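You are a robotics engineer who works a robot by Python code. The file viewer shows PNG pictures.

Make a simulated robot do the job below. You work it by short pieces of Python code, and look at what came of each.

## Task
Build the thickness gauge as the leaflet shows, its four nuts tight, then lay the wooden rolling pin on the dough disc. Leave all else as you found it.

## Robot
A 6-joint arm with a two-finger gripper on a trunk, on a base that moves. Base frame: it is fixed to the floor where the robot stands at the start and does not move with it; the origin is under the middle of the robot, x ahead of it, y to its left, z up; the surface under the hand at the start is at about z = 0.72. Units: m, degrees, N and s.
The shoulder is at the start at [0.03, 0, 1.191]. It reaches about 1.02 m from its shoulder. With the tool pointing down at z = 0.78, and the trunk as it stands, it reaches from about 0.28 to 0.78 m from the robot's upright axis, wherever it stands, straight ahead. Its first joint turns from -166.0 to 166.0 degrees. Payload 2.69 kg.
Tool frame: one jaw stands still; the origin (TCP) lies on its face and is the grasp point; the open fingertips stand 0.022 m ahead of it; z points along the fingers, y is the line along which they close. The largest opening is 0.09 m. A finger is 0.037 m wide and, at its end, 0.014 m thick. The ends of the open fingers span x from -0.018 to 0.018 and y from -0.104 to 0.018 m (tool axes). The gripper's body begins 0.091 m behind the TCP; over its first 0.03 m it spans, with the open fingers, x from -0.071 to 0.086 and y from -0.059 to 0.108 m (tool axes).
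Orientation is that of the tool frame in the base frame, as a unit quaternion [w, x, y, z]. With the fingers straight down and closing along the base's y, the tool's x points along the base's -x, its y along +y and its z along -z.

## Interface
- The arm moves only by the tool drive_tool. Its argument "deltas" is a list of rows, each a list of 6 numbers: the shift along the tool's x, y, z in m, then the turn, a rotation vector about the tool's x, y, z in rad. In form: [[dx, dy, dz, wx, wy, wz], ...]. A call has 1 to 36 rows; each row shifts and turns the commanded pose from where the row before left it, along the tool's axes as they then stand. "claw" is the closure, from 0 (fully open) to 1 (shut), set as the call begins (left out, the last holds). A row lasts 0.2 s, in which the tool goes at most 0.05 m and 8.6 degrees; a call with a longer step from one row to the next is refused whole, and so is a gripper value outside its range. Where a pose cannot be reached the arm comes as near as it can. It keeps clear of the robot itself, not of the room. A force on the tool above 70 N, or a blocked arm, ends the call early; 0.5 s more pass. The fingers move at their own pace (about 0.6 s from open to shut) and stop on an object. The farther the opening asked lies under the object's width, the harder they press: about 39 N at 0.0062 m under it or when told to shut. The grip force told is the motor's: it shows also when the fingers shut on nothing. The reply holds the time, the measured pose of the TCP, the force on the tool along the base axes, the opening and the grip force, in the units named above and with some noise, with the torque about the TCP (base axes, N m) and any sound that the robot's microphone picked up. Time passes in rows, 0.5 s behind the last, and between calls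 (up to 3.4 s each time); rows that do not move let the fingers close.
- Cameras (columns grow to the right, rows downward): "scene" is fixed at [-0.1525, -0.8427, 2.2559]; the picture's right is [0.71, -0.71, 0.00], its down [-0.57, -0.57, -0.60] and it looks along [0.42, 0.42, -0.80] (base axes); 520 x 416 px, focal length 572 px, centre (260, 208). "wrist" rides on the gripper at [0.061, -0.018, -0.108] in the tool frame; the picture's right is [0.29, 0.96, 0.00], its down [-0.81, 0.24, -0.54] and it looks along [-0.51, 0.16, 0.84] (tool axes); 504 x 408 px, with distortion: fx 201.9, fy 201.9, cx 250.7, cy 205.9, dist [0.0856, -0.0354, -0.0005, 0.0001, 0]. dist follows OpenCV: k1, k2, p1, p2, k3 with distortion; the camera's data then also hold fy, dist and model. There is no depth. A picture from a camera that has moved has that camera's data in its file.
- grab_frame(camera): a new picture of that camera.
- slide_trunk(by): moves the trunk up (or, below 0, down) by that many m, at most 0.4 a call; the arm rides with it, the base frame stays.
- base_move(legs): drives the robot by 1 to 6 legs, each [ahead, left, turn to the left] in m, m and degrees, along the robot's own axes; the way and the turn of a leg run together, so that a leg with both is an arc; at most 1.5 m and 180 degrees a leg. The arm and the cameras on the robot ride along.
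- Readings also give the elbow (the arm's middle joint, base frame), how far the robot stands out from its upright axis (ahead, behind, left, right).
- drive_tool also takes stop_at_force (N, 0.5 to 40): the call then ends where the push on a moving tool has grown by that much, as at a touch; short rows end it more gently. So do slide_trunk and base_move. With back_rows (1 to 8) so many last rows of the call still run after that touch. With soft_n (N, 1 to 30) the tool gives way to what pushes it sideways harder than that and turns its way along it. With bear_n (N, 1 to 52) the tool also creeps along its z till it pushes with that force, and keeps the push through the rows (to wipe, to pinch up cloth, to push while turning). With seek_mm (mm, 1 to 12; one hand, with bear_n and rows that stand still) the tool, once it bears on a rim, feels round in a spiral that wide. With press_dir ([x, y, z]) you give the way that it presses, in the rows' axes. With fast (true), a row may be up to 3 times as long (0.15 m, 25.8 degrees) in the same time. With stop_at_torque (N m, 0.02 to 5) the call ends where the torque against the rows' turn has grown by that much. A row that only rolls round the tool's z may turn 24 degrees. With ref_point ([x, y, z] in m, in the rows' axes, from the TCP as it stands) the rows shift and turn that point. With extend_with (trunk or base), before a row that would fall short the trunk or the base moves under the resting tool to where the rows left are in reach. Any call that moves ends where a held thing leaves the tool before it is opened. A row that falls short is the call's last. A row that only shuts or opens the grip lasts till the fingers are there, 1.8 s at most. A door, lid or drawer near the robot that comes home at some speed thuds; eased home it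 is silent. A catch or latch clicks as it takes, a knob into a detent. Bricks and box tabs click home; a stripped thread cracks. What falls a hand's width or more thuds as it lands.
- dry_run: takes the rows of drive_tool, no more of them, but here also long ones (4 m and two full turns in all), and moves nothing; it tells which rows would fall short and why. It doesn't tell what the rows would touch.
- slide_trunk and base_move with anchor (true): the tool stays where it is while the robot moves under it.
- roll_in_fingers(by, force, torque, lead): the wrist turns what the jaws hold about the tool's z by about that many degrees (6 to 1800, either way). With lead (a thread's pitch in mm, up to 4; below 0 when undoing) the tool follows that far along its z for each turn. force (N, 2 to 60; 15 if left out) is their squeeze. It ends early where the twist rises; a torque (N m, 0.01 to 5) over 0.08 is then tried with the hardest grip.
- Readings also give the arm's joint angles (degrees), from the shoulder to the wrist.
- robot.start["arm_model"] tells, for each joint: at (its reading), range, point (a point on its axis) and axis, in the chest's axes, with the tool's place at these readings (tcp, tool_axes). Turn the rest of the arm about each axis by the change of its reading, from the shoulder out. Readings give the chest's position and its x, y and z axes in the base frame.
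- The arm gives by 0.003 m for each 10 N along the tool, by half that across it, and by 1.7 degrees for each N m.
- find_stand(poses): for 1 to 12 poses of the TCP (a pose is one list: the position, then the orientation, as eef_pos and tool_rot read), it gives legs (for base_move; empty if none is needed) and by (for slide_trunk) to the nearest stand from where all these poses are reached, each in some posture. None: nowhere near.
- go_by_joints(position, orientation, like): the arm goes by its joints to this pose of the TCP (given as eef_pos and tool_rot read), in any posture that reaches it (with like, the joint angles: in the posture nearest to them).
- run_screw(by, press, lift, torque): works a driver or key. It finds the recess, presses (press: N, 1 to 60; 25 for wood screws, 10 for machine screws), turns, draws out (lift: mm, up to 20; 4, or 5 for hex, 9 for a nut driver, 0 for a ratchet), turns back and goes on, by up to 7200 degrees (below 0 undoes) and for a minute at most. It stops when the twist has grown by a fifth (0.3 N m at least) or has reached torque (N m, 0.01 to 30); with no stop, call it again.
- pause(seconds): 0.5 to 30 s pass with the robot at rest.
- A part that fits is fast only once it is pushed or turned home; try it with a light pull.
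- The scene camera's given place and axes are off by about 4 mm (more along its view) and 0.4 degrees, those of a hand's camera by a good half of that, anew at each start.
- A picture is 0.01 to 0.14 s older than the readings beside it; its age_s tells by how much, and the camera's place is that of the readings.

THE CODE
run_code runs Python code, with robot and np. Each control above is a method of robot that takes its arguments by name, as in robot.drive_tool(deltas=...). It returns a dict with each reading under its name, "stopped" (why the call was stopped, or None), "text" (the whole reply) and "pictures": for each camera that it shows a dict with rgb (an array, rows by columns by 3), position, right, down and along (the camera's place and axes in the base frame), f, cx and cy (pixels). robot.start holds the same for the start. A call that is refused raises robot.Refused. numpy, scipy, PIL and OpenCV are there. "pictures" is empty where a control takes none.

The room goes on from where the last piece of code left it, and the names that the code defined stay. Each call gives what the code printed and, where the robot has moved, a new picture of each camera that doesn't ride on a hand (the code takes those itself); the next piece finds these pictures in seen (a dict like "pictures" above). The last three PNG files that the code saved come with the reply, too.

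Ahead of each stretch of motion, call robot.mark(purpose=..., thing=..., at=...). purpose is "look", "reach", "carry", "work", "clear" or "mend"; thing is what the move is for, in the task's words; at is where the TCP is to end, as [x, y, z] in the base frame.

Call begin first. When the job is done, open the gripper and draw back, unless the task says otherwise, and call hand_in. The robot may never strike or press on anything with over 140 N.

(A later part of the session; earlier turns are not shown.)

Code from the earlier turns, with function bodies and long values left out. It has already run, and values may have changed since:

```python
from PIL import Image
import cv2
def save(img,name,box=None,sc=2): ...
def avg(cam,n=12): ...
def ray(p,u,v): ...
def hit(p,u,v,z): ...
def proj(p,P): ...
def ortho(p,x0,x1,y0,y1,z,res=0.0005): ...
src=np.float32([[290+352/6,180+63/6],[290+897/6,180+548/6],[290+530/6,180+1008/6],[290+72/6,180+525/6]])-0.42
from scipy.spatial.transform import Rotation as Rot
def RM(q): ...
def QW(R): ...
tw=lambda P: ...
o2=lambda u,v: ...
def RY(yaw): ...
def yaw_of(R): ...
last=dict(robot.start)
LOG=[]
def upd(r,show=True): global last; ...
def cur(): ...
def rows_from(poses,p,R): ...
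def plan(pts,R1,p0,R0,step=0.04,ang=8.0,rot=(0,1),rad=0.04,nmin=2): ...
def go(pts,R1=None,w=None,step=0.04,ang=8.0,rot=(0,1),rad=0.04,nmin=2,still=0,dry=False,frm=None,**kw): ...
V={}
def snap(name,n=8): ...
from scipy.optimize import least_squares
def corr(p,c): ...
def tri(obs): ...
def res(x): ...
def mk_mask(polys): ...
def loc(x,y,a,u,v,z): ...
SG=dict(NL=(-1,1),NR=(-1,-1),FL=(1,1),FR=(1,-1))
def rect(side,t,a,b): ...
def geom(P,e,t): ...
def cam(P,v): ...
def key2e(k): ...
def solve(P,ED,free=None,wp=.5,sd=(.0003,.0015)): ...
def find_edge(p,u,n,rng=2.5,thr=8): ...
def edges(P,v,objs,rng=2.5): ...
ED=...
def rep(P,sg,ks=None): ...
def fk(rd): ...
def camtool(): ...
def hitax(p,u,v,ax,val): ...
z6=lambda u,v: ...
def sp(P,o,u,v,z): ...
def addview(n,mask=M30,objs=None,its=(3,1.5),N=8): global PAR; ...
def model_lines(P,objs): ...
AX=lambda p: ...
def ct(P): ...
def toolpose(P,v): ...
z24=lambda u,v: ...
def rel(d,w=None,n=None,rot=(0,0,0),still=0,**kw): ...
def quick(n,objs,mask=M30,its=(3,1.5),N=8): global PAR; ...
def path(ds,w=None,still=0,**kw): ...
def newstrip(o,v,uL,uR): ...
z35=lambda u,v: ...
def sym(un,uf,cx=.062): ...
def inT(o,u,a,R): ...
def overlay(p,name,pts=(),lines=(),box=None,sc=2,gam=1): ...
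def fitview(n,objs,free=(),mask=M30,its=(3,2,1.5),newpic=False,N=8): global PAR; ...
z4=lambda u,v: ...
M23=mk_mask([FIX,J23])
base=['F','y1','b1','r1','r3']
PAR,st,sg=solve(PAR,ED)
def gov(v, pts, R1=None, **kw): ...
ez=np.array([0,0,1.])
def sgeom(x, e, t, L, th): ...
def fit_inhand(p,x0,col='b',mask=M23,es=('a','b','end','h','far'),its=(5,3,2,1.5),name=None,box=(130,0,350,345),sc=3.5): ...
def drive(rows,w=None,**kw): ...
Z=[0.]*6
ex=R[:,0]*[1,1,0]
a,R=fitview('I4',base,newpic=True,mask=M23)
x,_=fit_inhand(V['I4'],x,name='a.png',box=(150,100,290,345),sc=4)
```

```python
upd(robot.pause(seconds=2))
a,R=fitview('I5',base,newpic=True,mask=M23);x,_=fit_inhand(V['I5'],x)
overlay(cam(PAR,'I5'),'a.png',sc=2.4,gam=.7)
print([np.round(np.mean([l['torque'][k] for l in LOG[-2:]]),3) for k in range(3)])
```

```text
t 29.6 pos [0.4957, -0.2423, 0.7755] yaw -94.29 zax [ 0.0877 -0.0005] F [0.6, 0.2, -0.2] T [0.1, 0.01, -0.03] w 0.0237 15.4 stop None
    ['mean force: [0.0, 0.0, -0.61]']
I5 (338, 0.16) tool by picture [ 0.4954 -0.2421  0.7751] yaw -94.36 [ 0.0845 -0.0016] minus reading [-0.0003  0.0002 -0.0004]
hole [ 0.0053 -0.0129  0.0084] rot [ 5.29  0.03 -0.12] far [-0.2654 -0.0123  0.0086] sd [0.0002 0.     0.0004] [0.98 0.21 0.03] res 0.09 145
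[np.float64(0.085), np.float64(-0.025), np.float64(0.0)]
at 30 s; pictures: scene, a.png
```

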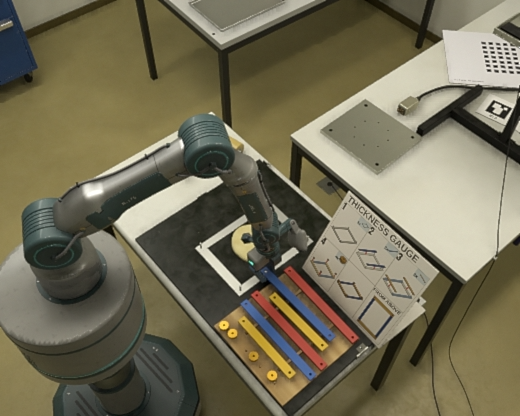

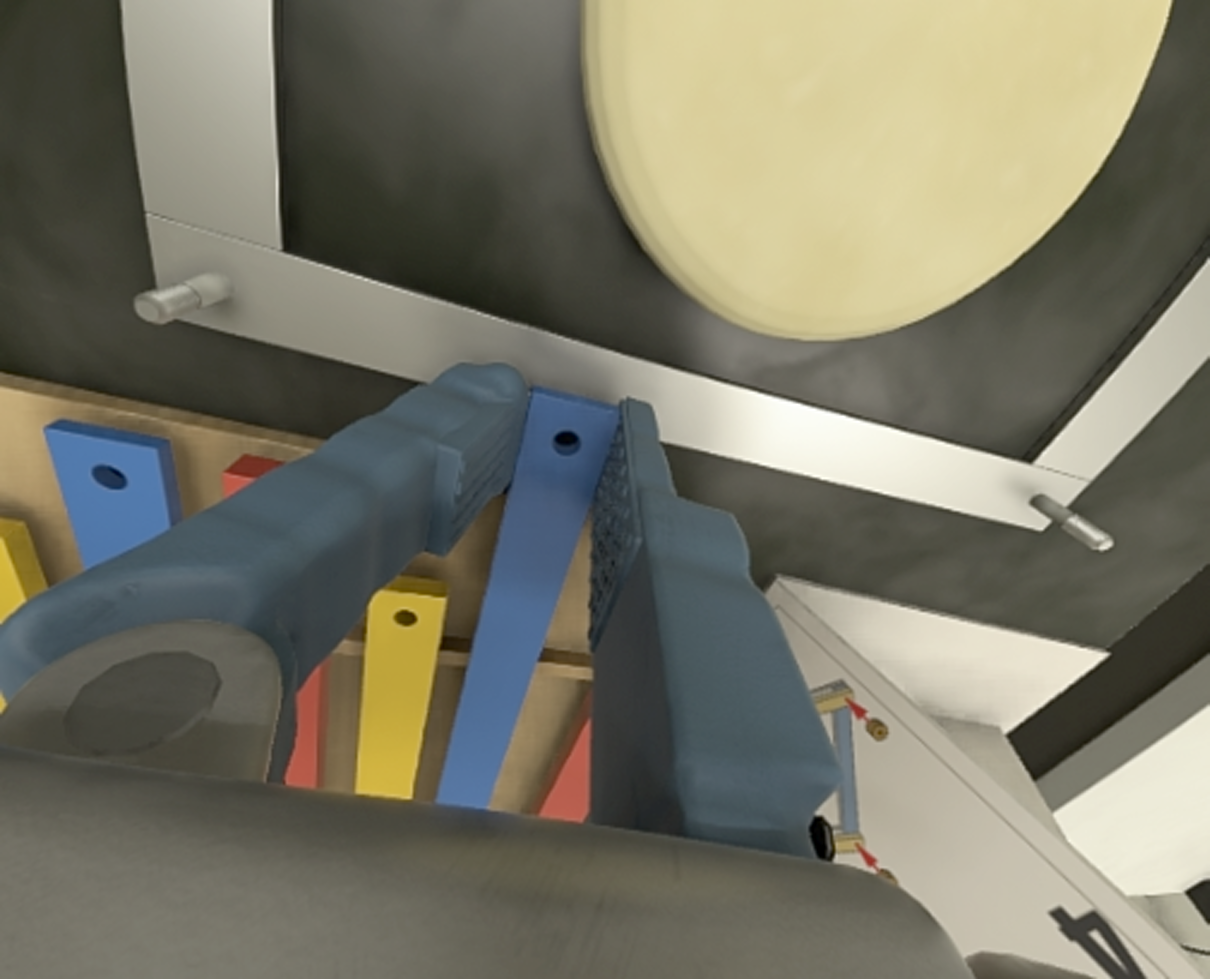

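```python
def stud(k,z=None,P=None):
    s=geom(P or PAR,('F','tip',k),0)[0]
    if z is not None:s[2]=z
    return s
th_=np.linspace(0,2*np.pi,17)
def circ(c,r):return np.array(c)+np.stack([r*np.cos(th_),r*np.sin(th_),0*th_],1)
def tiles(items,name,half=22,sc=9,cols=3,gam=.8):
    T=[]
    for v,X,L in items:
        c=cam(PAR,v);u=np.round(proj(c,X)[0]).astype(int);u=np.clip(u,half,[504-half,408-half])
        overlay(c,'/tmp/t.png',lines=L,box=(u[0]-half,u[1]-half,u[0]+half,u[1]+half),sc=sc,gam=gam);T.append(np.array(Image.open('/tmp/t.png')))
    while len(T)%cols:T.append(T[0]*0)
    Image.fromarray(np.concatenate([np.concatenate(T[i:i+cols],1) for i in range(0,len(T),cols)],0)).save(name)
sl=lambda k:[circ(stud(k),.002),circ(stud(k,PAR['fz']),.0032)]
tiles([(v,stud(k,.755),sl(k)) for v,k in[('I5','NR'),('I5','FR'),('H3','NR'),('A','NL'),('0','NL'),('B','FL')]],'a.png',half=24)
lb=tri([(cam(PAR,'C'),z24(847,252)),(cam(PAR,'H3'),z24(807,452)),(cam(PAR,'I5'),z24(779,575)),(cam(PAR,'B'),z24(575,546))]);print('leaflet bottom left',lb)
cS=cam(PAR,'S');rb=hit(cS,*src[2],lb[2]);dl=(rb-lb)/np.linalg.norm(rb-lb);o,d=ray(cS,*src[0]);lt=o+d*((lb-o)@dl)/(d@dl);print(rb,lt)
print('foot',hit(cam(PAR,'H3'),*z24(1176,571),lb[2]),hit(cam(PAR,'I5'),*z24(1110,653),lb[2]))
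for k in SG:print(k,stud(k))
def pose_for(x,hole,yaw,pitch=0):
    # tool pose that puts the strip level, its near hole's top at 'hole'; pitch>0 raises the far end
    Rs=RY(yaw)@Rot.from_rotvec([0,-np.radians(pitch),0]).as_matrix();Rt=Rs@Rot.from_rotvec(x[3:]).as_matrix().T;return hole-Rt@x[:3],Rt
x[3]=np.radians(5)
tp,tR=pose_for(x,stud('NL',0.795),np.degrees(PAR['fa']));print(tp)
p0,R0_=toolpose(PAR,'I5')
pts=[p0+[0,0.005,0.04],[0.39,-0.13,0.815],[0.385,-0.03,0.812],tp]
rows=plan(pts,tR,p0,R0_,0.025,6.5,(0.25,0.98),0.05)
def play(rows,p,R):
    out=[]
    for r in rows:p=p+R@r[:3];R=R@Rot.from_rotvec(r[3:]).as_matrix();out.append((p,R))
    return out
LP=np.array([lb+(rb-lb)*i+(lt-lb)*j for i in np.linspace(0,1,60) for j in np.linspace(0,1,60)])
from scipy.spatial import cKDTree
LT=cKDTree(LP)
for p,R in play(rows,p0,R0_):
    Q=p+np.array([[u,-.012,.01] for u in np.linspace(-.28,0,20)])@R.T;print(p,Q[0],round(LT.query(Q)[0].min(),3))
print(robot.dry_run(deltas=rows)['text'])
```

```text
leaflet bottom left [ 0.5846 -0.2962  0.7368]
[ 0.5419 -0.6198  0.7368] [ 0.7274 -0.3151  1.0045]
foot [ 0.7749 -0.3208  0.7368] [ 0.7754 -0.3207  0.7368]
NL [ 0.4109 -0.0252  0.7672]
NR [ 0.3947 -0.2199  0.7672]
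FL [ 0.6807 -0.0477  0.7672]
FR [ 0.6645 -0.2424  0.7672]
[ 0.4172 -0.0136  0.8045]
[ 0.4954 -0.2413  0.7814] [ 0.463  -0.5196  0.769 ] 0.097
[ 0.4954 -0.2397  0.7939] [ 0.463  -0.518   0.7816] 0.102
[ 0.4907 -0.2334  0.807 ] [ 0.4584 -0.5117  0.7946] 0.113
[ 0.4807 -0.2225  0.8125] [ 0.4484 -0.5008  0.8002] 0.125
[ 0.4699 -0.2112  0.8146] [ 0.4375 -0.4895  0.8023] 0.137
[ 0.4588 -0.1999  0.8151] [ 0.4372 -0.4793  0.8027] 0.139
[ 0.4477 -0.1886  0.815 ] [ 0.457  -0.4686  0.8028] 0.123
[ 0.4366 -0.1773  0.815 ] [ 0.4766 -0.4546  0.8028] 0.107
[ 0.4255 -0.1661  0.815 ] [ 0.4958 -0.4373  0.8029] 0.093
[ 0.415  -0.1542  0.815 ] [ 0.5147 -0.416   0.8029] 0.079
[ 0.4059 -0.1412  0.8149] [ 0.5339 -0.3905  0.8029] 0.065
[ 0.3986 -0.1272  0.8146] [ 0.5532 -0.3609  0.8028] 0.051
[ 0.393  -0.1124  0.8143] [ 0.5724 -0.3276  0.8026] 0.038
[ 0.3894 -0.097   0.814 ] [ 0.5914 -0.2912  0.8023] 0.026
[ 0.3876 -0.0813  0.8135] [ 0.6097 -0.2521  0.802 ] 0.049
[ 0.3872 -0.0655  0.813 ] [ 0.6268 -0.2108  0.8016] 0.09
[ 0.3881 -0.0497  0.8121] [ 0.6422 -0.1678  0.8009] 0.135
[ 0.3915 -0.0343  0.8108] [ 0.6571 -0.1237  0.7997] 0.181
[ 0.4007 -0.0221  0.8084] [ 0.6745 -0.0817  0.7974] 0.225
[ 0.4117 -0.0164  0.8058] [ 0.6897 -0.0517  0.7949] 0.254
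[ 0.4172 -0.0136  0.8045] [ 0.6953 -0.0485  0.7937] 0.258
every row is in reach
at 30 s; pictures: scene, t.png, a.png
```

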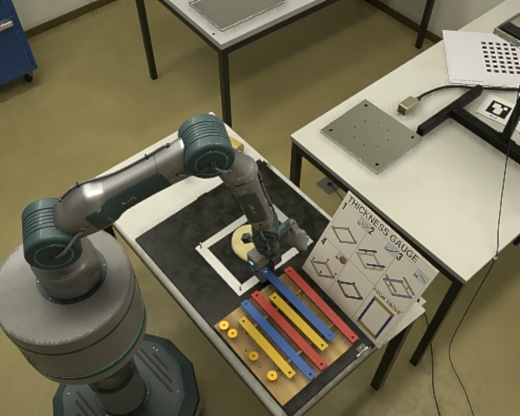

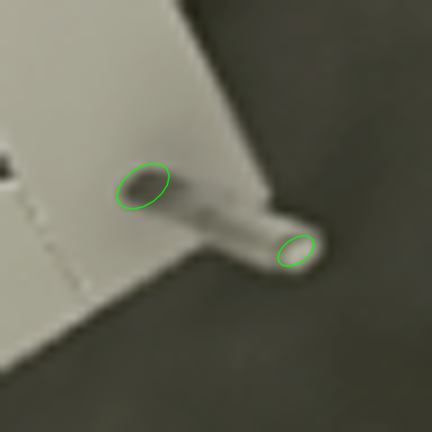

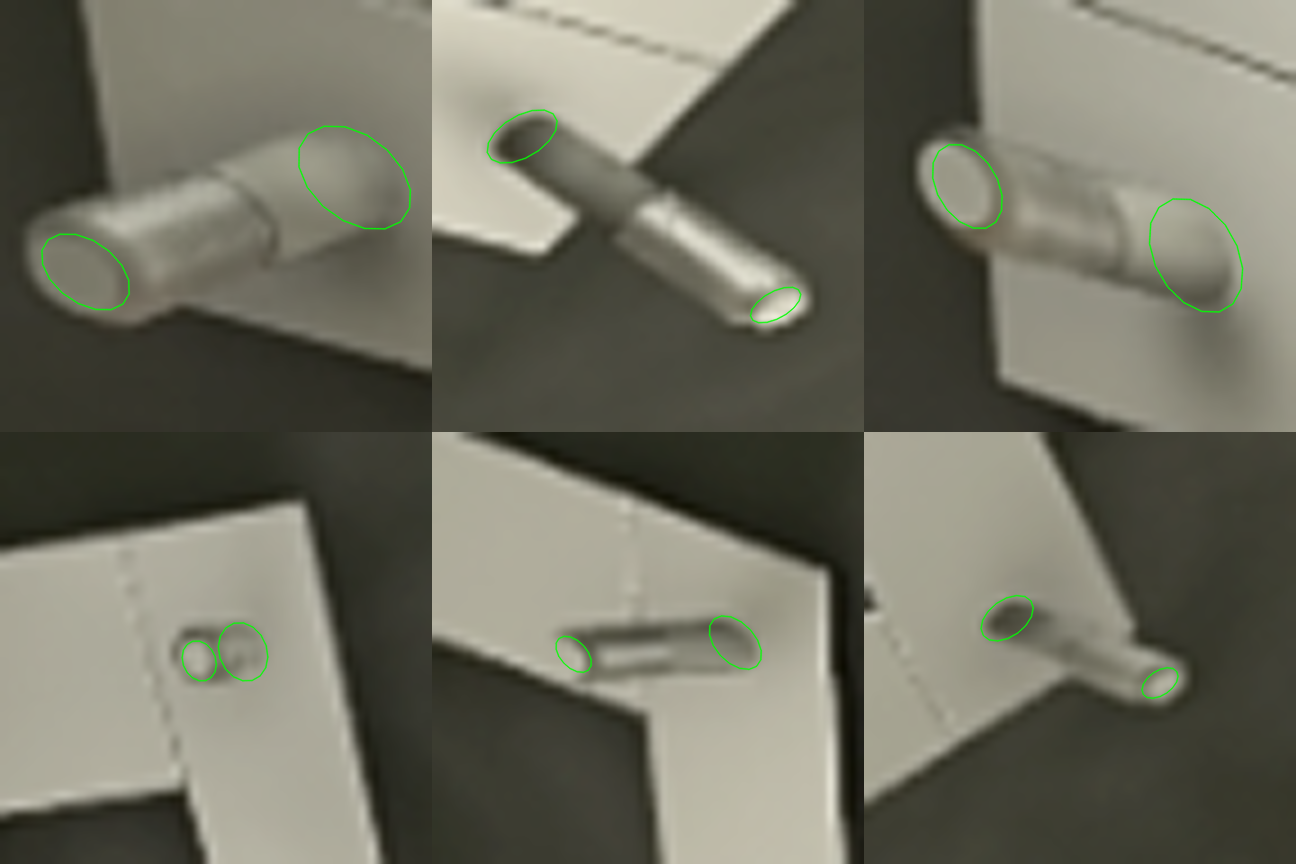

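```python
def tiles(items,name,half=22,sc=9,cols=3,gam=.8):
    import io;T=[]
    for v,X,L in items:
        c=cam(PAR,v);u=np.round(proj(c,X)[0]).astype(int);u=np.clip(u,half,[504-half,408-half])
        overlay(c,'/tmp/t.bmp',lines=L,box=(u[0]-half,u[1]-half,u[0]+half,u[1]+half),sc=sc,gam=gam);T.append(np.array(Image.open('/tmp/t.bmp')))
    while len(T)%cols:T.append(T[0]*0)
    Image.fromarray(np.concatenate([np.concatenate(T[i:i+cols],1) for i in range(0,len(T),cols)],0)).save(name)
FA=np.degrees(PAR['fa'])
tp,tR=pose_for(x,stud('NL',0.783),FA,0.2)
robot.mark(purpose='carry',thing='first blue strip',at=[float(tp[0]),float(tp[1]),0.763])
pts=[p0+[0,0.005,0.04],[0.39,-0.11,0.815],[tp[0],tp[1],0.812],tp]
rows=plan(pts,tR,p0,R0_,0.025,6.5,(0.36,0.94),0.04)
for p,R in play(rows,p0,R0_)[10:]:
    Q=p+np.array([[u,-.012,.01] for u in np.linspace(-.28,0,20)])@R.T;print(p,Q[0],round(LT.query(Q)[0].min(),3))
assert min(LT.query(p+R@[-.28,-.012,.01])[0] for p,R in play(rows,p0,R0_))>.035
drive(rows+[Z,Z])
def heldmask(x,col='b',m=M23):
    C=ct(PAR);L=2*PAR['sa' if col=='b' else'sb'];m=m.copy();t=np.linspace(-1,1,30);th=PAR['z_'+col]-PAR['zb']
    P=proj(C,np.concatenate([sgeom(x,'a',t,L,th),sgeom(x,'end',-t,L,th),sgeom(x,'b',-t,L,th)]));k=np.ones_like(m);cv2.fillPoly(k,[np.round(P).astype(np.int32)],0)
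    return m*cv2.erode(k,np.ones((9,9),np.uint8))
def check_strip(n,k1,k2,objs,col='b',box=None):
    global x,a,R
    p=snap(n);x,far=fit_inhand(p,np.r_[x[:3],ROLL,x[4:]],col)
    a,R=fitview(n,objs,mask=heldmask(x,col))
    h1=a+R@x[:3];h2=a+R@far;th=PAR['z_'+col]-PAR['zb']
    e1=h1-stud(k1)-[0,0,th];e2=h2-stud(k2)-[0,0,th];print('near hole - stud (mm)',(e1*1e3).round(2),'far',(e2*1e3).round(2))
    overlay(cam(PAR,n),'a.png',lines=model_lines(PAR,objs),sc=2.4,gam=.7);return e1,e2
ROLL=np.radians(5)
e1,e2=check_strip('J0','NL','FL',['F','b1','r1'])
```

```text
[ 0.4342 -0.1633  0.815 ] [ 0.4455 -0.4432  0.8028] 0.136
[ 0.4262 -0.1537  0.815 ] [ 0.4684 -0.4307  0.803 ] 0.117
[ 0.4183 -0.1441  0.815 ] [ 0.4907 -0.4148  0.8031] 0.1
[ 0.4107 -0.1343  0.815 ] [ 0.5124 -0.3954  0.8032] 0.083
[ 0.4044 -0.1236  0.8149] [ 0.5343 -0.3719  0.8033] 0.067
[ 0.4001 -0.1119  0.8148] [ 0.5565 -0.3444  0.8033] 0.051
[ 0.3979 -0.0997  0.8145] [ 0.579  -0.3135  0.8033] 0.034
[ 0.398  -0.0873  0.8143] [ 0.6015 -0.2799  0.8032] 0.026
[ 0.4    -0.075   0.8139] [ 0.6235 -0.244   0.8031] 0.057
[ 0.4033 -0.063   0.8135] [ 0.644  -0.2064  0.8029] 0.097
[ 0.4066 -0.051   0.8132] [ 0.6617 -0.167   0.8027] 0.14
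[ 0.41   -0.0391  0.8125] [ 0.6763 -0.1263  0.8022] 0.183
[ 0.4134 -0.0272  0.8108] [ 0.6877 -0.0846  0.8008] 0.225
[ 0.4165 -0.0161  0.8066] [ 0.6946 -0.051   0.7967] 0.255
[ 0.4172 -0.0136  0.7975] [ 0.6953 -0.0485  0.7876] 0.258
[ 0.4172 -0.0136  0.7926] [ 0.6953 -0.0485  0.7827] 0.257
Traceback (most recent call last):
  File "code34", line 16, in <module>
    assert min(LT.query(p+R@[-.28,-.012,.01])[0] for p,R in play(rows,p0,R0_))>.035
           ^^^^^^^^^^^^^^^^^^^^^^^^^^^^^^^^^^^^^^^^^^^^^^^^^^^^^^^^^^^^^^^^^^^^^^^^
AssertionError
at 30 s; pictures: none, as the robot has not moved
```

```python
pts=[p0+[0,0.005,0.04],[0.385,-0.05,0.815],[tp[0],tp[1],0.812],tp]
rows=plan(pts,tR,p0,R0_,0.025,7,(0.42,0.93),0.04)
cl=min(LT.query(p+R@[-.28,-.012,.01])[0] for p,R in play(rows,p0,R0_));print(cl,len(rows));assert cl>.035
drive(rows+[Z,Z])
def heldmask(x,col='b',m=M23):
    C=ct(PAR);L=2*PAR['sa' if col=='b' else'sb'];m=m.copy();t=np.linspace(-1,1,30);th=PAR['z_'+col]-PAR['zb']
    P=proj(C,np.concatenate([sgeom(x,'a',t,L,th),sgeom(x,'end',-t,L,th),sgeom(x,'b',-t,L,th)]));k=np.ones_like(m);cv2.fillPoly(k,[np.round(P).astype(np.int32)],0)
    return m*cv2.erode(k,np.ones((9,9),np.uint8))
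def check_strip(n,k1,k2,objs,col='b',box=None):
    global x,a,R
    p=snap(n);x,far=fit_inhand(p,np.r_[x[:3],ROLL,x[4:]],col)
    a,R=fitview(n,objs,mask=heldmask(x,col))
    h1=a+R@x[:3];h2=a+R@far;th=PAR['z_'+col]-PAR['zb']
    e1=h1-stud(k1)-[0,0,th];e2=h2-stud(k2)-[0,0,th];print('near hole - stud (mm)',(e1*1e3).round(2),'far',(e2*1e3).round(2))
    overlay(cam(PAR,n),'a.png',lines=model_lines(PAR,objs),sc=2.4,gam=.7);return e1,e2
ROLL=np.radians(5)
e1,e2=check_strip('J0','NL','FL',['F','b1','r1'])
```

```text
0.03253972360119967 27
Traceback (most recent call last):
  File "code35", line 4, in <module>
    cl=min(LT.query(p+R@[-.28,-.012,.01])[0] for p,R in play(rows,p0,R0_));print(cl,len(rows));assert cl>.035
                                                                                                      ^^^^^^^
AssertionError
at 30 s; pictures: none, as the robot has not moved
```

```python
def heldmask(x,col='b',m=M23):
    C=ct(PAR);L=2*PAR['sa' if col=='b' else'sb'];m=m.copy();t=np.linspace(-1,1,30);th=PAR['z_'+col]-PAR['zb']
    P=proj(C,np.concatenate([sgeom(x,'a',t,L,th),sgeom(x,'end',-t,L,th),sgeom(x,'b',-t,L,th)]));k=np.ones_like(m);cv2.fillPoly(k,[np.round(P).astype(np.int32)],0)
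    return m*cv2.erode(k,np.ones((9,9),np.uint8))
def check_strip(n,k1,k2,objs,col='b',box=None):
    global x,a,R
    p=snap(n);x,far=fit_inhand(p,np.r_[x[:3],ROLL,x[4:]],col)
    a,R=fitview(n,objs,mask=heldmask(x,col))
    h1=a+R@x[:3];h2=a+R@far;th=PAR['z_'+col]-PAR['zb']
    e1=h1-stud(k1)-[0,0,th];e2=h2-stud(k2)-[0,0,th];print('near hole - stud (mm)',(e1*1e3).round(2),'far',(e2*1e3).round(2))
    overlay(cam(PAR,n),'a.png',lines=model_lines(PAR,objs),sc=2.4,gam=.7);return e1,e2
ROLL=np.radians(5)
for vx in(.38,.37,.36,.35):
    pts=[p0+[0,0.005,0.04],[vx,-0.07,0.815],[tp[0],tp[1],0.812],tp]
    rows=plan(pts,tR,p0,R0_,0.025,7,(0.42,0.93),0.04)
    cl=min(LT.query(p+R@[-.28,-.012,.01])[0] for p,R in play(rows,p0,R0_));print(vx,cl,len(rows))
    if cl>.038:break
assert cl>.035
drive(rows+[Z,Z])
e1,e2=check_strip('J0','NL','FL',['F','b1','r1'])
```

```text
0.38 0.03500359350402601 27
0.37 0.0418279728007314 27
t 32.5 pos [0.4361, -0.1544, 0.8157] yaw -92.34 zax [ 0.0777 -0.0002] F [0.0, 0.5, -0.8] T [0.11, -0.07, 0.0] w 0.0237 15.1 stop None
    ["out of reach, approached as far as the arm can: row 12 (row 12: the arm can't take that pose from this posture; short by 0.007 m and 2.0 degrees)", "joints allow a turn about the tool's z of: [190.0, -210.0]"]
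hole [ 0.0054 -0.0129  0.0084] rot [ 4.33  0.21 -0.09] far [-0.2654 -0.0125  0.0094] sd [0.0002 0.     0.0004] [0.92 0.21 0.03] res 0.13 148
J0 (262, 0.19) tool by picture [ 0.4368 -0.1559  0.815 ] yaw -92.33 [ 0.0741 -0.0027] minus reading [ 0.0007 -0.0015 -0.0007]
near hole - stud (mm) [  13.9  -124.82   32.91] far [-266.42 -372.85   31.83]
at 32 s; pictures: scene, a.png
```

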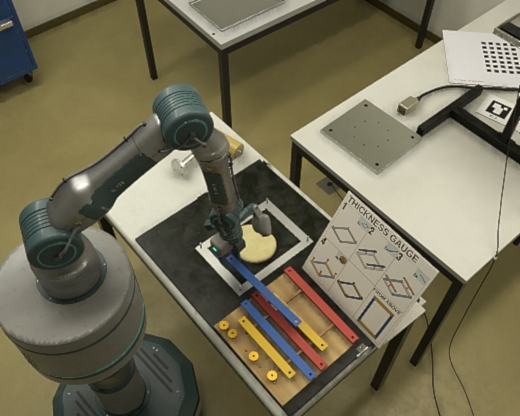

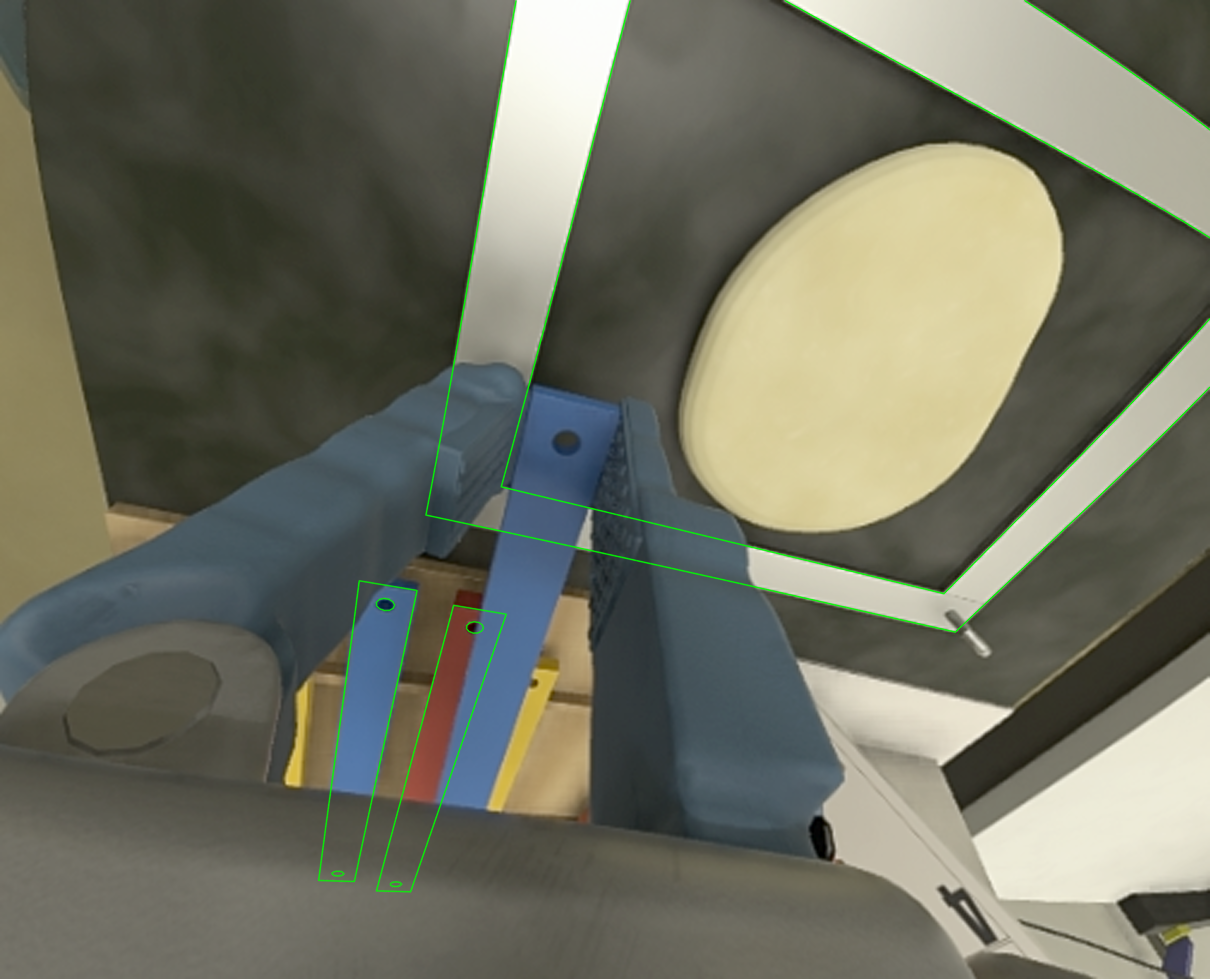

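```python
print(last['text'])
p0,R0_=toolpose(PAR,'J0')
for pts,rot in [([[.38,-0.06,0.815],[tp[0],tp[1],0.812],tp],(0.0,0.9)),([[.39,-0.05,0.815],[tp[0],tp[1],0.812],tp],(0.05,0.9)),([[.41,-0.04,0.815],[tp[0],tp[1],0.812],tp],(0.2,0.9))]:
    rows=plan(pts,tR,p0,R0_,0.025,7,rot,0.04)
    print(len(rows),min(LT.query(p+R@[-.28,-.012,.01])[0] for p,R in play(rows,p0,R0_)),robot.dry_run(deltas=rows)['text'])
```

```text
clock: 32.5
eef_pos: [0.4361, -0.1544, 0.8157]
tool_rot: [0.027, 0.721, 0.692, 0.028]
wrist_force: [0.0, 0.5, -0.8]
torque: [0.11, -0.07, 0.0]
gripper_width: 0.0237
finger_force: 15.1
joint angles: [21.7, 49.8, 0.0, 124.1, 39.9, 2.4, 30.9]
elbow: [0.3404, -0.1232, 1.4241]
out of reach, approached as far as the arm can: row 12 (row 12: the arm can't take that pose from this posture; short by 0.007 m and 2.0 degrees)
joints allow a turn about the tool's z of: [190.0, -210.0]
trunk travel left (down, up): [-0.259, 0.281]
robot x, y, heading: [0.0025, 0.0011, -0.2]
stands out: [0.542, 0.27, 0.27, 0.27]
chest position: [0.0038, -0.0015, 1.1895]
chest axes: [[1.0, 0.0, -0.0031], [0.0, 1.0, 0.001], [0.0031, -0.001, 1.0]]
16 0.03476468623886178 every row is in reach
17 0.035219946334511754 every row is in reach
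20 0.02690951261153847 every row is in reach
at 32 s; pictures: scene
```

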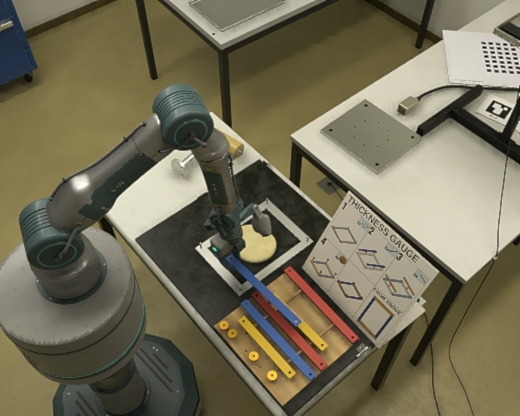

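```python
def fkj(j,dz=0):
    return fk({'joint angles':j,'chest position':[0.0035+.0025,-0.001+.0013,1.1895+dz-.001],'chest axes':np.eye(3)})
def ik(p,R,dz,j0=(10,45,0,115,0,25,30)):
    ix=[0,1,3,4,5,6]
    def f(q):
        j=np.zeros(7);j[ix]=q;a,S=fkj(j,dz);return np.r_[(a-p)*10,Rot.from_matrix(S@R.T).as_rotvec()]
    s=least_squares(f,np.array(j0,float)[ix]);return s.x.round(0),round(s.cost,5)
for dz in(0,-.12,-.16,-.2):
    print(dz,[ik(np.array(p),RY(-5),dz)[0][[1,2,4]].tolist() for p in[(.41,-.02,.765),(.28,-.27,.768),(.28,-.27,.83),(.68,-.24,.78),(.72,.3,.78),(.45,-.41,.77)]])
S1=avg('scene',6);V['S1']=S1
overlay(cam(PAR,'S1'),'a.png',lines=[circ([0,0,z],.2) for z in(.85,.95)]+[circ([0,0,.73],.25)],box=(0,60,400,416),sc=3)
print(hit(cam(PAR,'S'),160+0/5,180+490/5,.70),hit(cam(PAR,'S'),160+600/5,180+1180/5,.70))
```

```text
0 [[57.0, 127.0, -3.0], [56.0, 129.0, -5.0], [46.0, 133.0, 1.0], [75.0, 62.0, 44.0], [87.0, 34.0, 60.0], [65.0, 89.0, 26.0]]
-0.12 [[38.0, 133.0, 9.0], [37.0, 135.0, 8.0], [27.0, 136.0, 17.0], [62.0, 68.0, 50.0], [73.0, 45.0, 63.0], [51.0, 95.0, 34.0]]
-0.16 [[31.0, 134.0, 15.0], [30.0, 136.0, 14.0], [21.0, 136.0, 24.0], [58.0, 68.0, 53.0], [69.0, 45.0, 66.0], [47.0, 95.0, 38.0]]
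-0.2 [[25.0, 134.0, 21.0], [24.0, 136.0, 20.0], [15.0, 135.0, 30.0], [55.0, 68.0, 57.0], [66.0, 45.0, 69.0], [43.0, 95.0, 42.0]]
[0.2631 0.0014 0.7   ] [ 0.2228 -0.5497  0.7   ]
at 32 s; pictures: a.png
```

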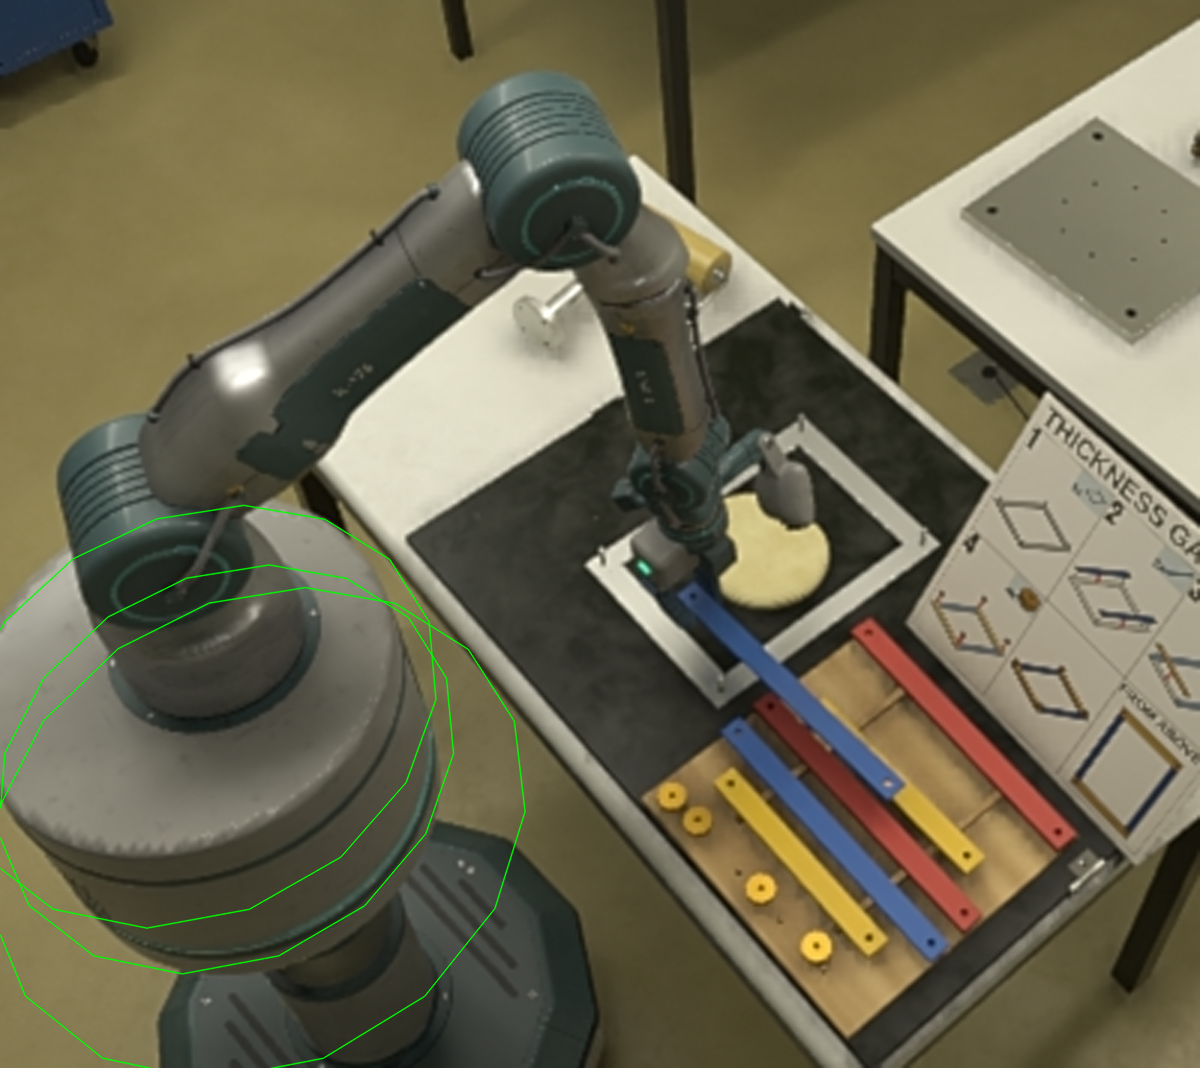

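```python
upd(robot.slide_trunk(by=-0.22,anchor=True));print(last['joint angles'],last['trunk travel left (down, up)'])
e1,e2=check_strip('J1','NL','FL',['F','b1','r1'])
p0,R0_=a,R
tp,tR=pose_for(np.r_[x[:3],ROLL,x[4:]],stud('NL',0.783),FA,0.2)
rows=plan([[.38,-0.055,0.815],[tp[0],tp[1],0.812],tp],tR,p0,R0_,0.025,7,(0.05,0.9),0.04)
cl=min(LT.query(p+R@[-.28,-.012,.01])[0] for p,R in play(rows,p0,R0_));dr=robot.dry_run(deltas=rows)['text'];print(cl,dr)
```

```text
t 36.2 pos [0.4353, -0.1548, 0.8149] yaw -92.35 zax [ 0.0819 -0.0045] F [-0.5, 0.7, -0.5] T [0.04, 0.02, 0.0] w 0.0237 15.2 stop None
[21.6, 19.3, 0.0, 127.1, 3.1, 29.1, 68.1] [-0.039, 0.501]
hole [ 0.0055 -0.0129  0.0082] rot [ 4.45  0.27 -0.09] far [-0.2652 -0.0126  0.0095] sd [0.0002 0.     0.0004] [0.91 0.21 0.03] res 0.13 150
J1 (271, 0.21) tool by picture [ 0.4343 -0.1546  0.815 ] yaw -92.37 [ 0.0796 -0.0046] minus reading [-0.001   0.0002  0.0001]
near hole - stud (mm) [  11.37 -123.45   33.08] far [-269.18 -371.48   32.18]
0.041025111471757955 every row is in reach
at 36 s; pictures: scene, a.png
```

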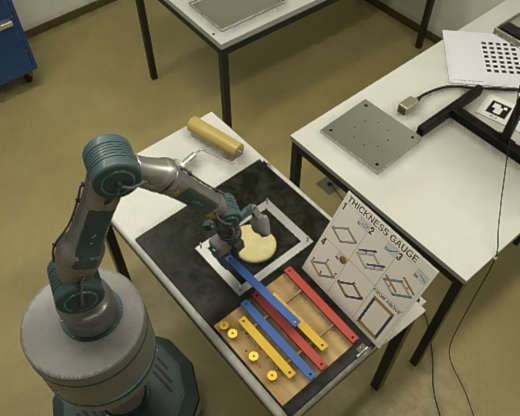

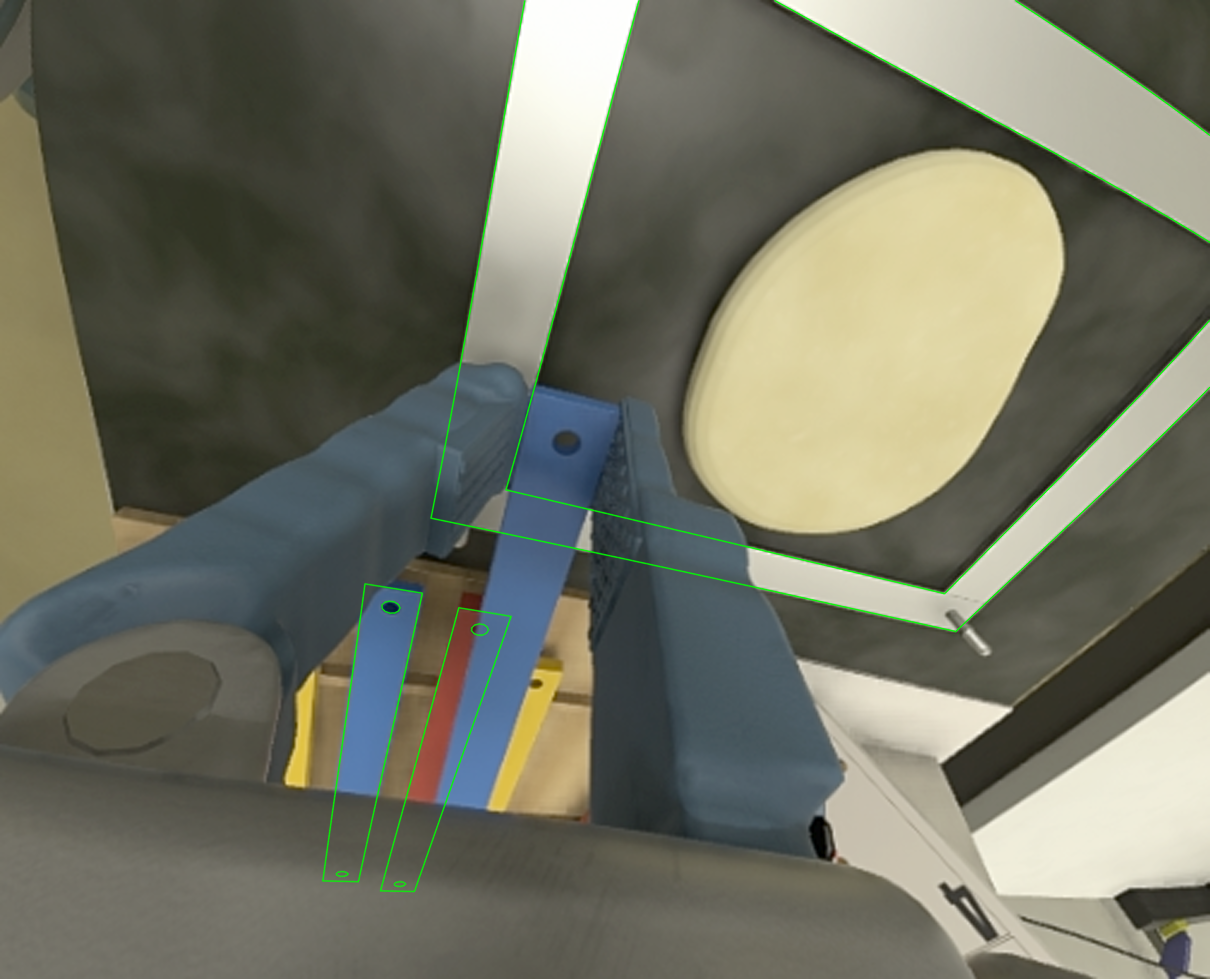

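```python
drive(rows+[Z,Z]);print(last['joint angles'])
e1,e2=check_strip('J2','NL','FL',['F'])
```

```text
t 40.8 pos [0.4173, -0.0124, 0.7908] yaw -4.96 zax [0.0196 0.0832] F [0.2, 0.2, -0.7] T [0.03, 0.09, 0.0] w 0.0237 14.9 stop None
    ['mean force: [-0.17, -0.21, -0.63]', "joints allow a turn about the tool's z of: [180.0, -160.0]"]
[5.0, 19.5, 0.0, 132.8, 10.8, 27.2, -9.6]
hole [ 0.0077 -0.0149 -0.0035] rot [ 5.29  0.03 -0.14] far [-0.263  -0.0143 -0.0034] sd [0.0002 0.     0.0004] [0.92 0.22 0.03] res 0.10 133
J2 (119, 0.13) tool by picture [ 0.4166 -0.0126  0.792 ] yaw -4.99 [0.018  0.0842] minus reading [-0.0007 -0.0002  0.0012]
near hole - stud (mm) [-3.32 -1.89 21.34] far [-3.37 -2.24 24.13]
at 41 s; pictures: scene, a.png
```

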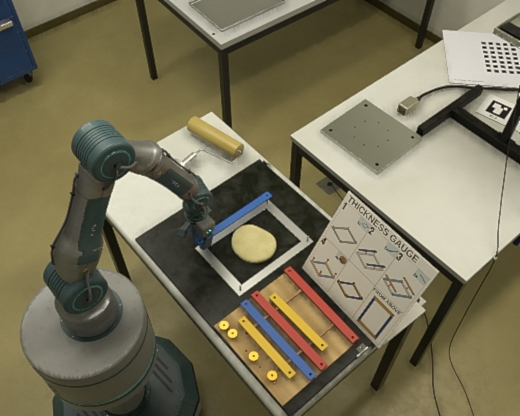

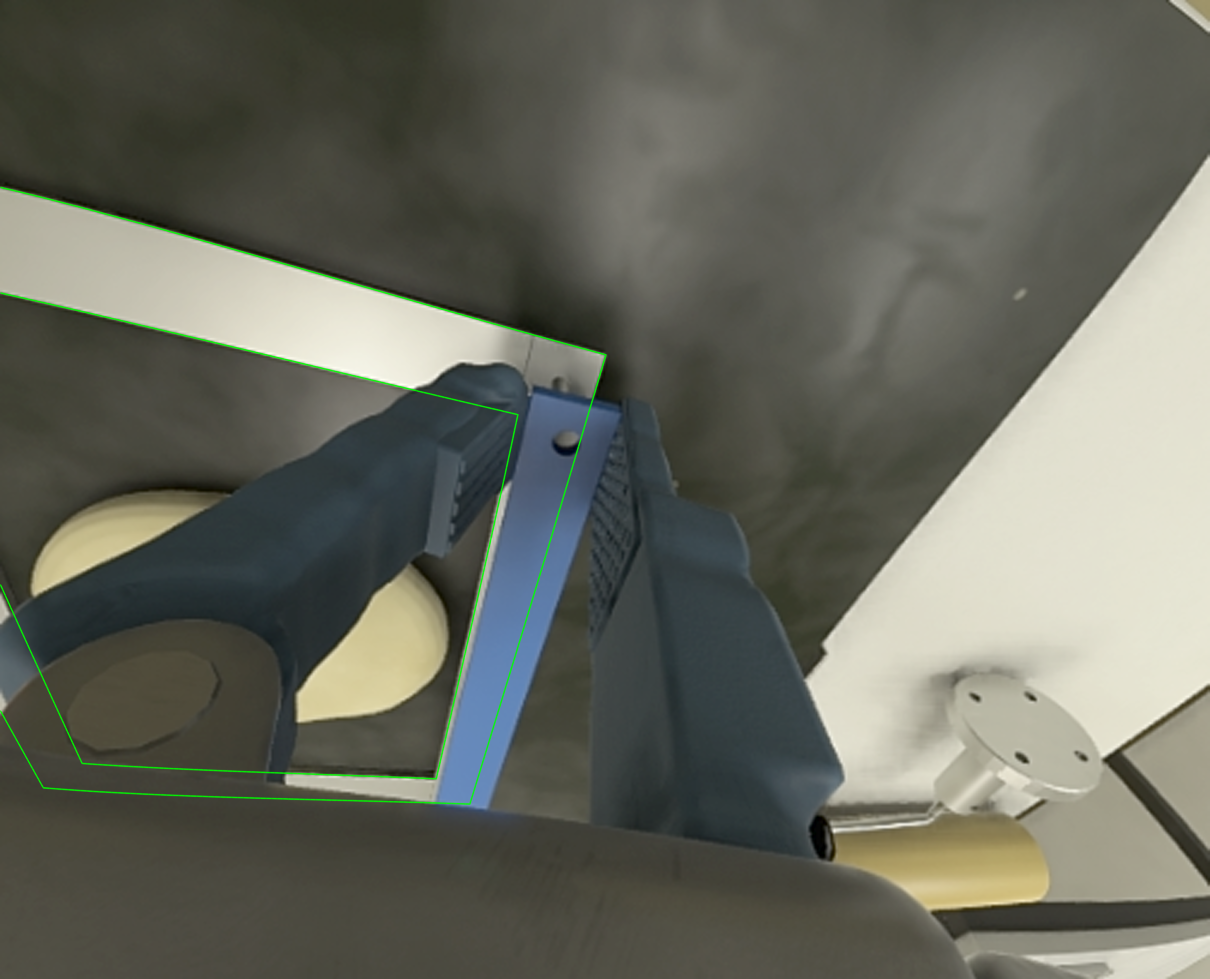

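```python
def heldmask(x,col='b',m=M23,er=5):
    C=ct(PAR);L=2*PAR['sa' if col=='b' else'sb'];m=m.copy();t=np.linspace(-1,1,30);th=PAR['z_'+col]-PAR['zb']
    P=proj(C,np.concatenate([sgeom(x,'a',t,L,th),sgeom(x,'end',-t,L,th),sgeom(x,'b',-t,L,th)]));k=np.ones_like(m);cv2.fillPoly(k,[np.round(P).astype(np.int32)],0)
    return m*cv2.erode(k,np.ones((er,er),np.uint8))
def check_strip(n,k1,k2,objs,col='b',new=True,es=('a','b','end','h','far')):
    global a,R
    if new:snap(n)
    fit_inhand(V[n],x,col,its=(1.,1.),es=es)
    a,R=fitview(n,objs,mask=heldmask(x,col));L=2*PAR['sa' if col=='b' else'sb']
    h1=a+R@x[:3];h2=a+R@(x[:3]+Rot.from_rotvec(x[3:]).apply([-L,0,0]));th=PAR['z_'+col]-PAR['zb']
    e1=h1-stud(k1)-[0,0,th];e2=h2-stud(k2)-[0,0,th];print('near hole - stud (mm)',(e1*1e3).round(2),'far',(e2*1e3).round(2),[(e[0],len(e[1])) for e in ED[n] if e[0][0]=='F'])
    overlay(cam(PAR,n),'a.png',lines=model_lines(PAR,objs)+sl(k1),box=(100,80,350,345),sc=4,gam=.7);return e1,e2
x=np.array([.0054,-.0129,.0083,ROLL,np.radians(.25),np.radians(-.11)])
e1,e2=check_strip('J2','NL','FL',['F'],new=False)
print('fk yaw',yaw_of(fk(last)[1]),[ (yaw_of(fk(V[v]['rd'])[1])-yaw_of(toolpose(PAR,v)[1])).round(2) for v in('A','B','C','D','H3','I5','J1')])
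```

```text
hole [ 0.0056 -0.0131  0.0079] rot [ 4.92 -0.64 -0.01] far [-0.2652 -0.0129  0.0049] sd [0.0002 0.0001 0.0004] [1.02 0.36 0.07] res 0.11 120
J2 (138, 0.13) tool by picture [ 0.4166 -0.0121  0.7919] yaw -4.93 [0.0184 0.0849] minus reading [-0.0007  0.0003  0.0011]
near hole - stud (mm) [-0.65  1.42  9.67] far [-0.67  1.22 11.5 ] [(('F', 'o', 1), 64), (('F', 'o', 2), 3), (('F', 'i', 0), 13), (('F', 'i', 1), 39), (('F', 'i', 2), 19)]
fk yaw -5.029801859432214 [np.float64(-0.05), np.float64(0.01), np.float64(-0.04), np.float64(0.04), np.float64(-0.04), np.float64(0.05), np.float64(0.02)]
at 41 s; pictures: a.png
```

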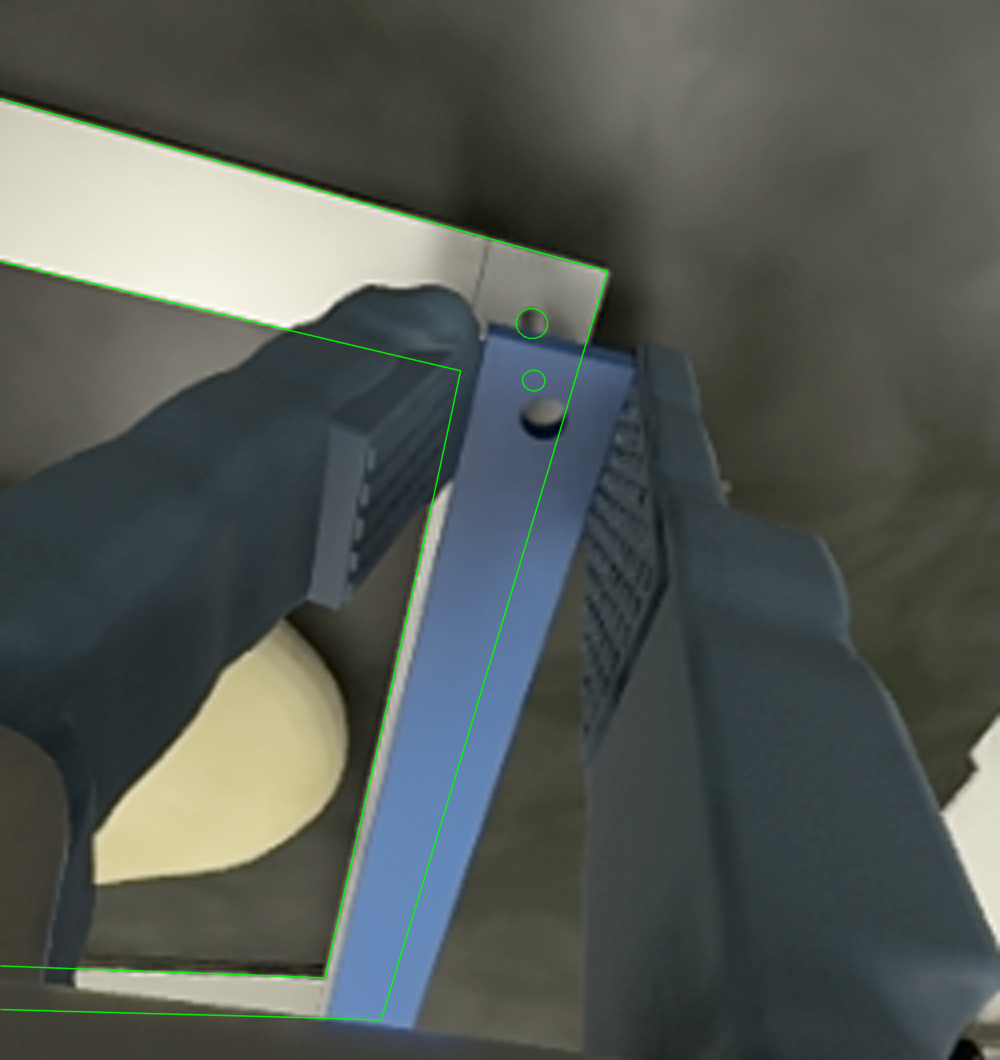

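```python
d=-(e1+e2)/2
path([[d[0]*.5,d[1]*.5,-.002],[d[0]*.8,d[1]*.9,-.005],[d[0]*.8,d[1]*.9,-.0075]],still=1)
e1,e2=check_strip('J3','NL','FL',['F'])
```

```text
t 41.8 pos [0.4176, -0.0157, 0.7837] yaw -4.96 zax [0.0196 0.0832] F [-0.2, 0.7, 0.1] T [0.04, 0.05, 0.0] w 0.0237 15.3 stop None
    ["joints allow a turn about the tool's z of: [180.0, -160.0]"]
hole [ 0.0067 -0.0135  0.005 ] rot [ 4.91 -0.78  0.04] far [-0.264  -0.0135  0.0013] sd [0.0002 0.0001 0.0005] [1.26 0.29 0.05] res 0.16 133
J3 (105, 0.11) tool by picture [ 0.4168 -0.0146  0.7851] yaw -5.02 [0.0195 0.0851] minus reading [-0.0008  0.0011  0.0014]
near hole - stud (mm) [-0.43 -1.04  2.91] far [-0.48 -1.62  5.02] [(('F', 'o', 1), 64), (('F', 'o', 2), 3), (('F', 'i', 1), 38)]
at 42 s; pictures: scene, a.png
```

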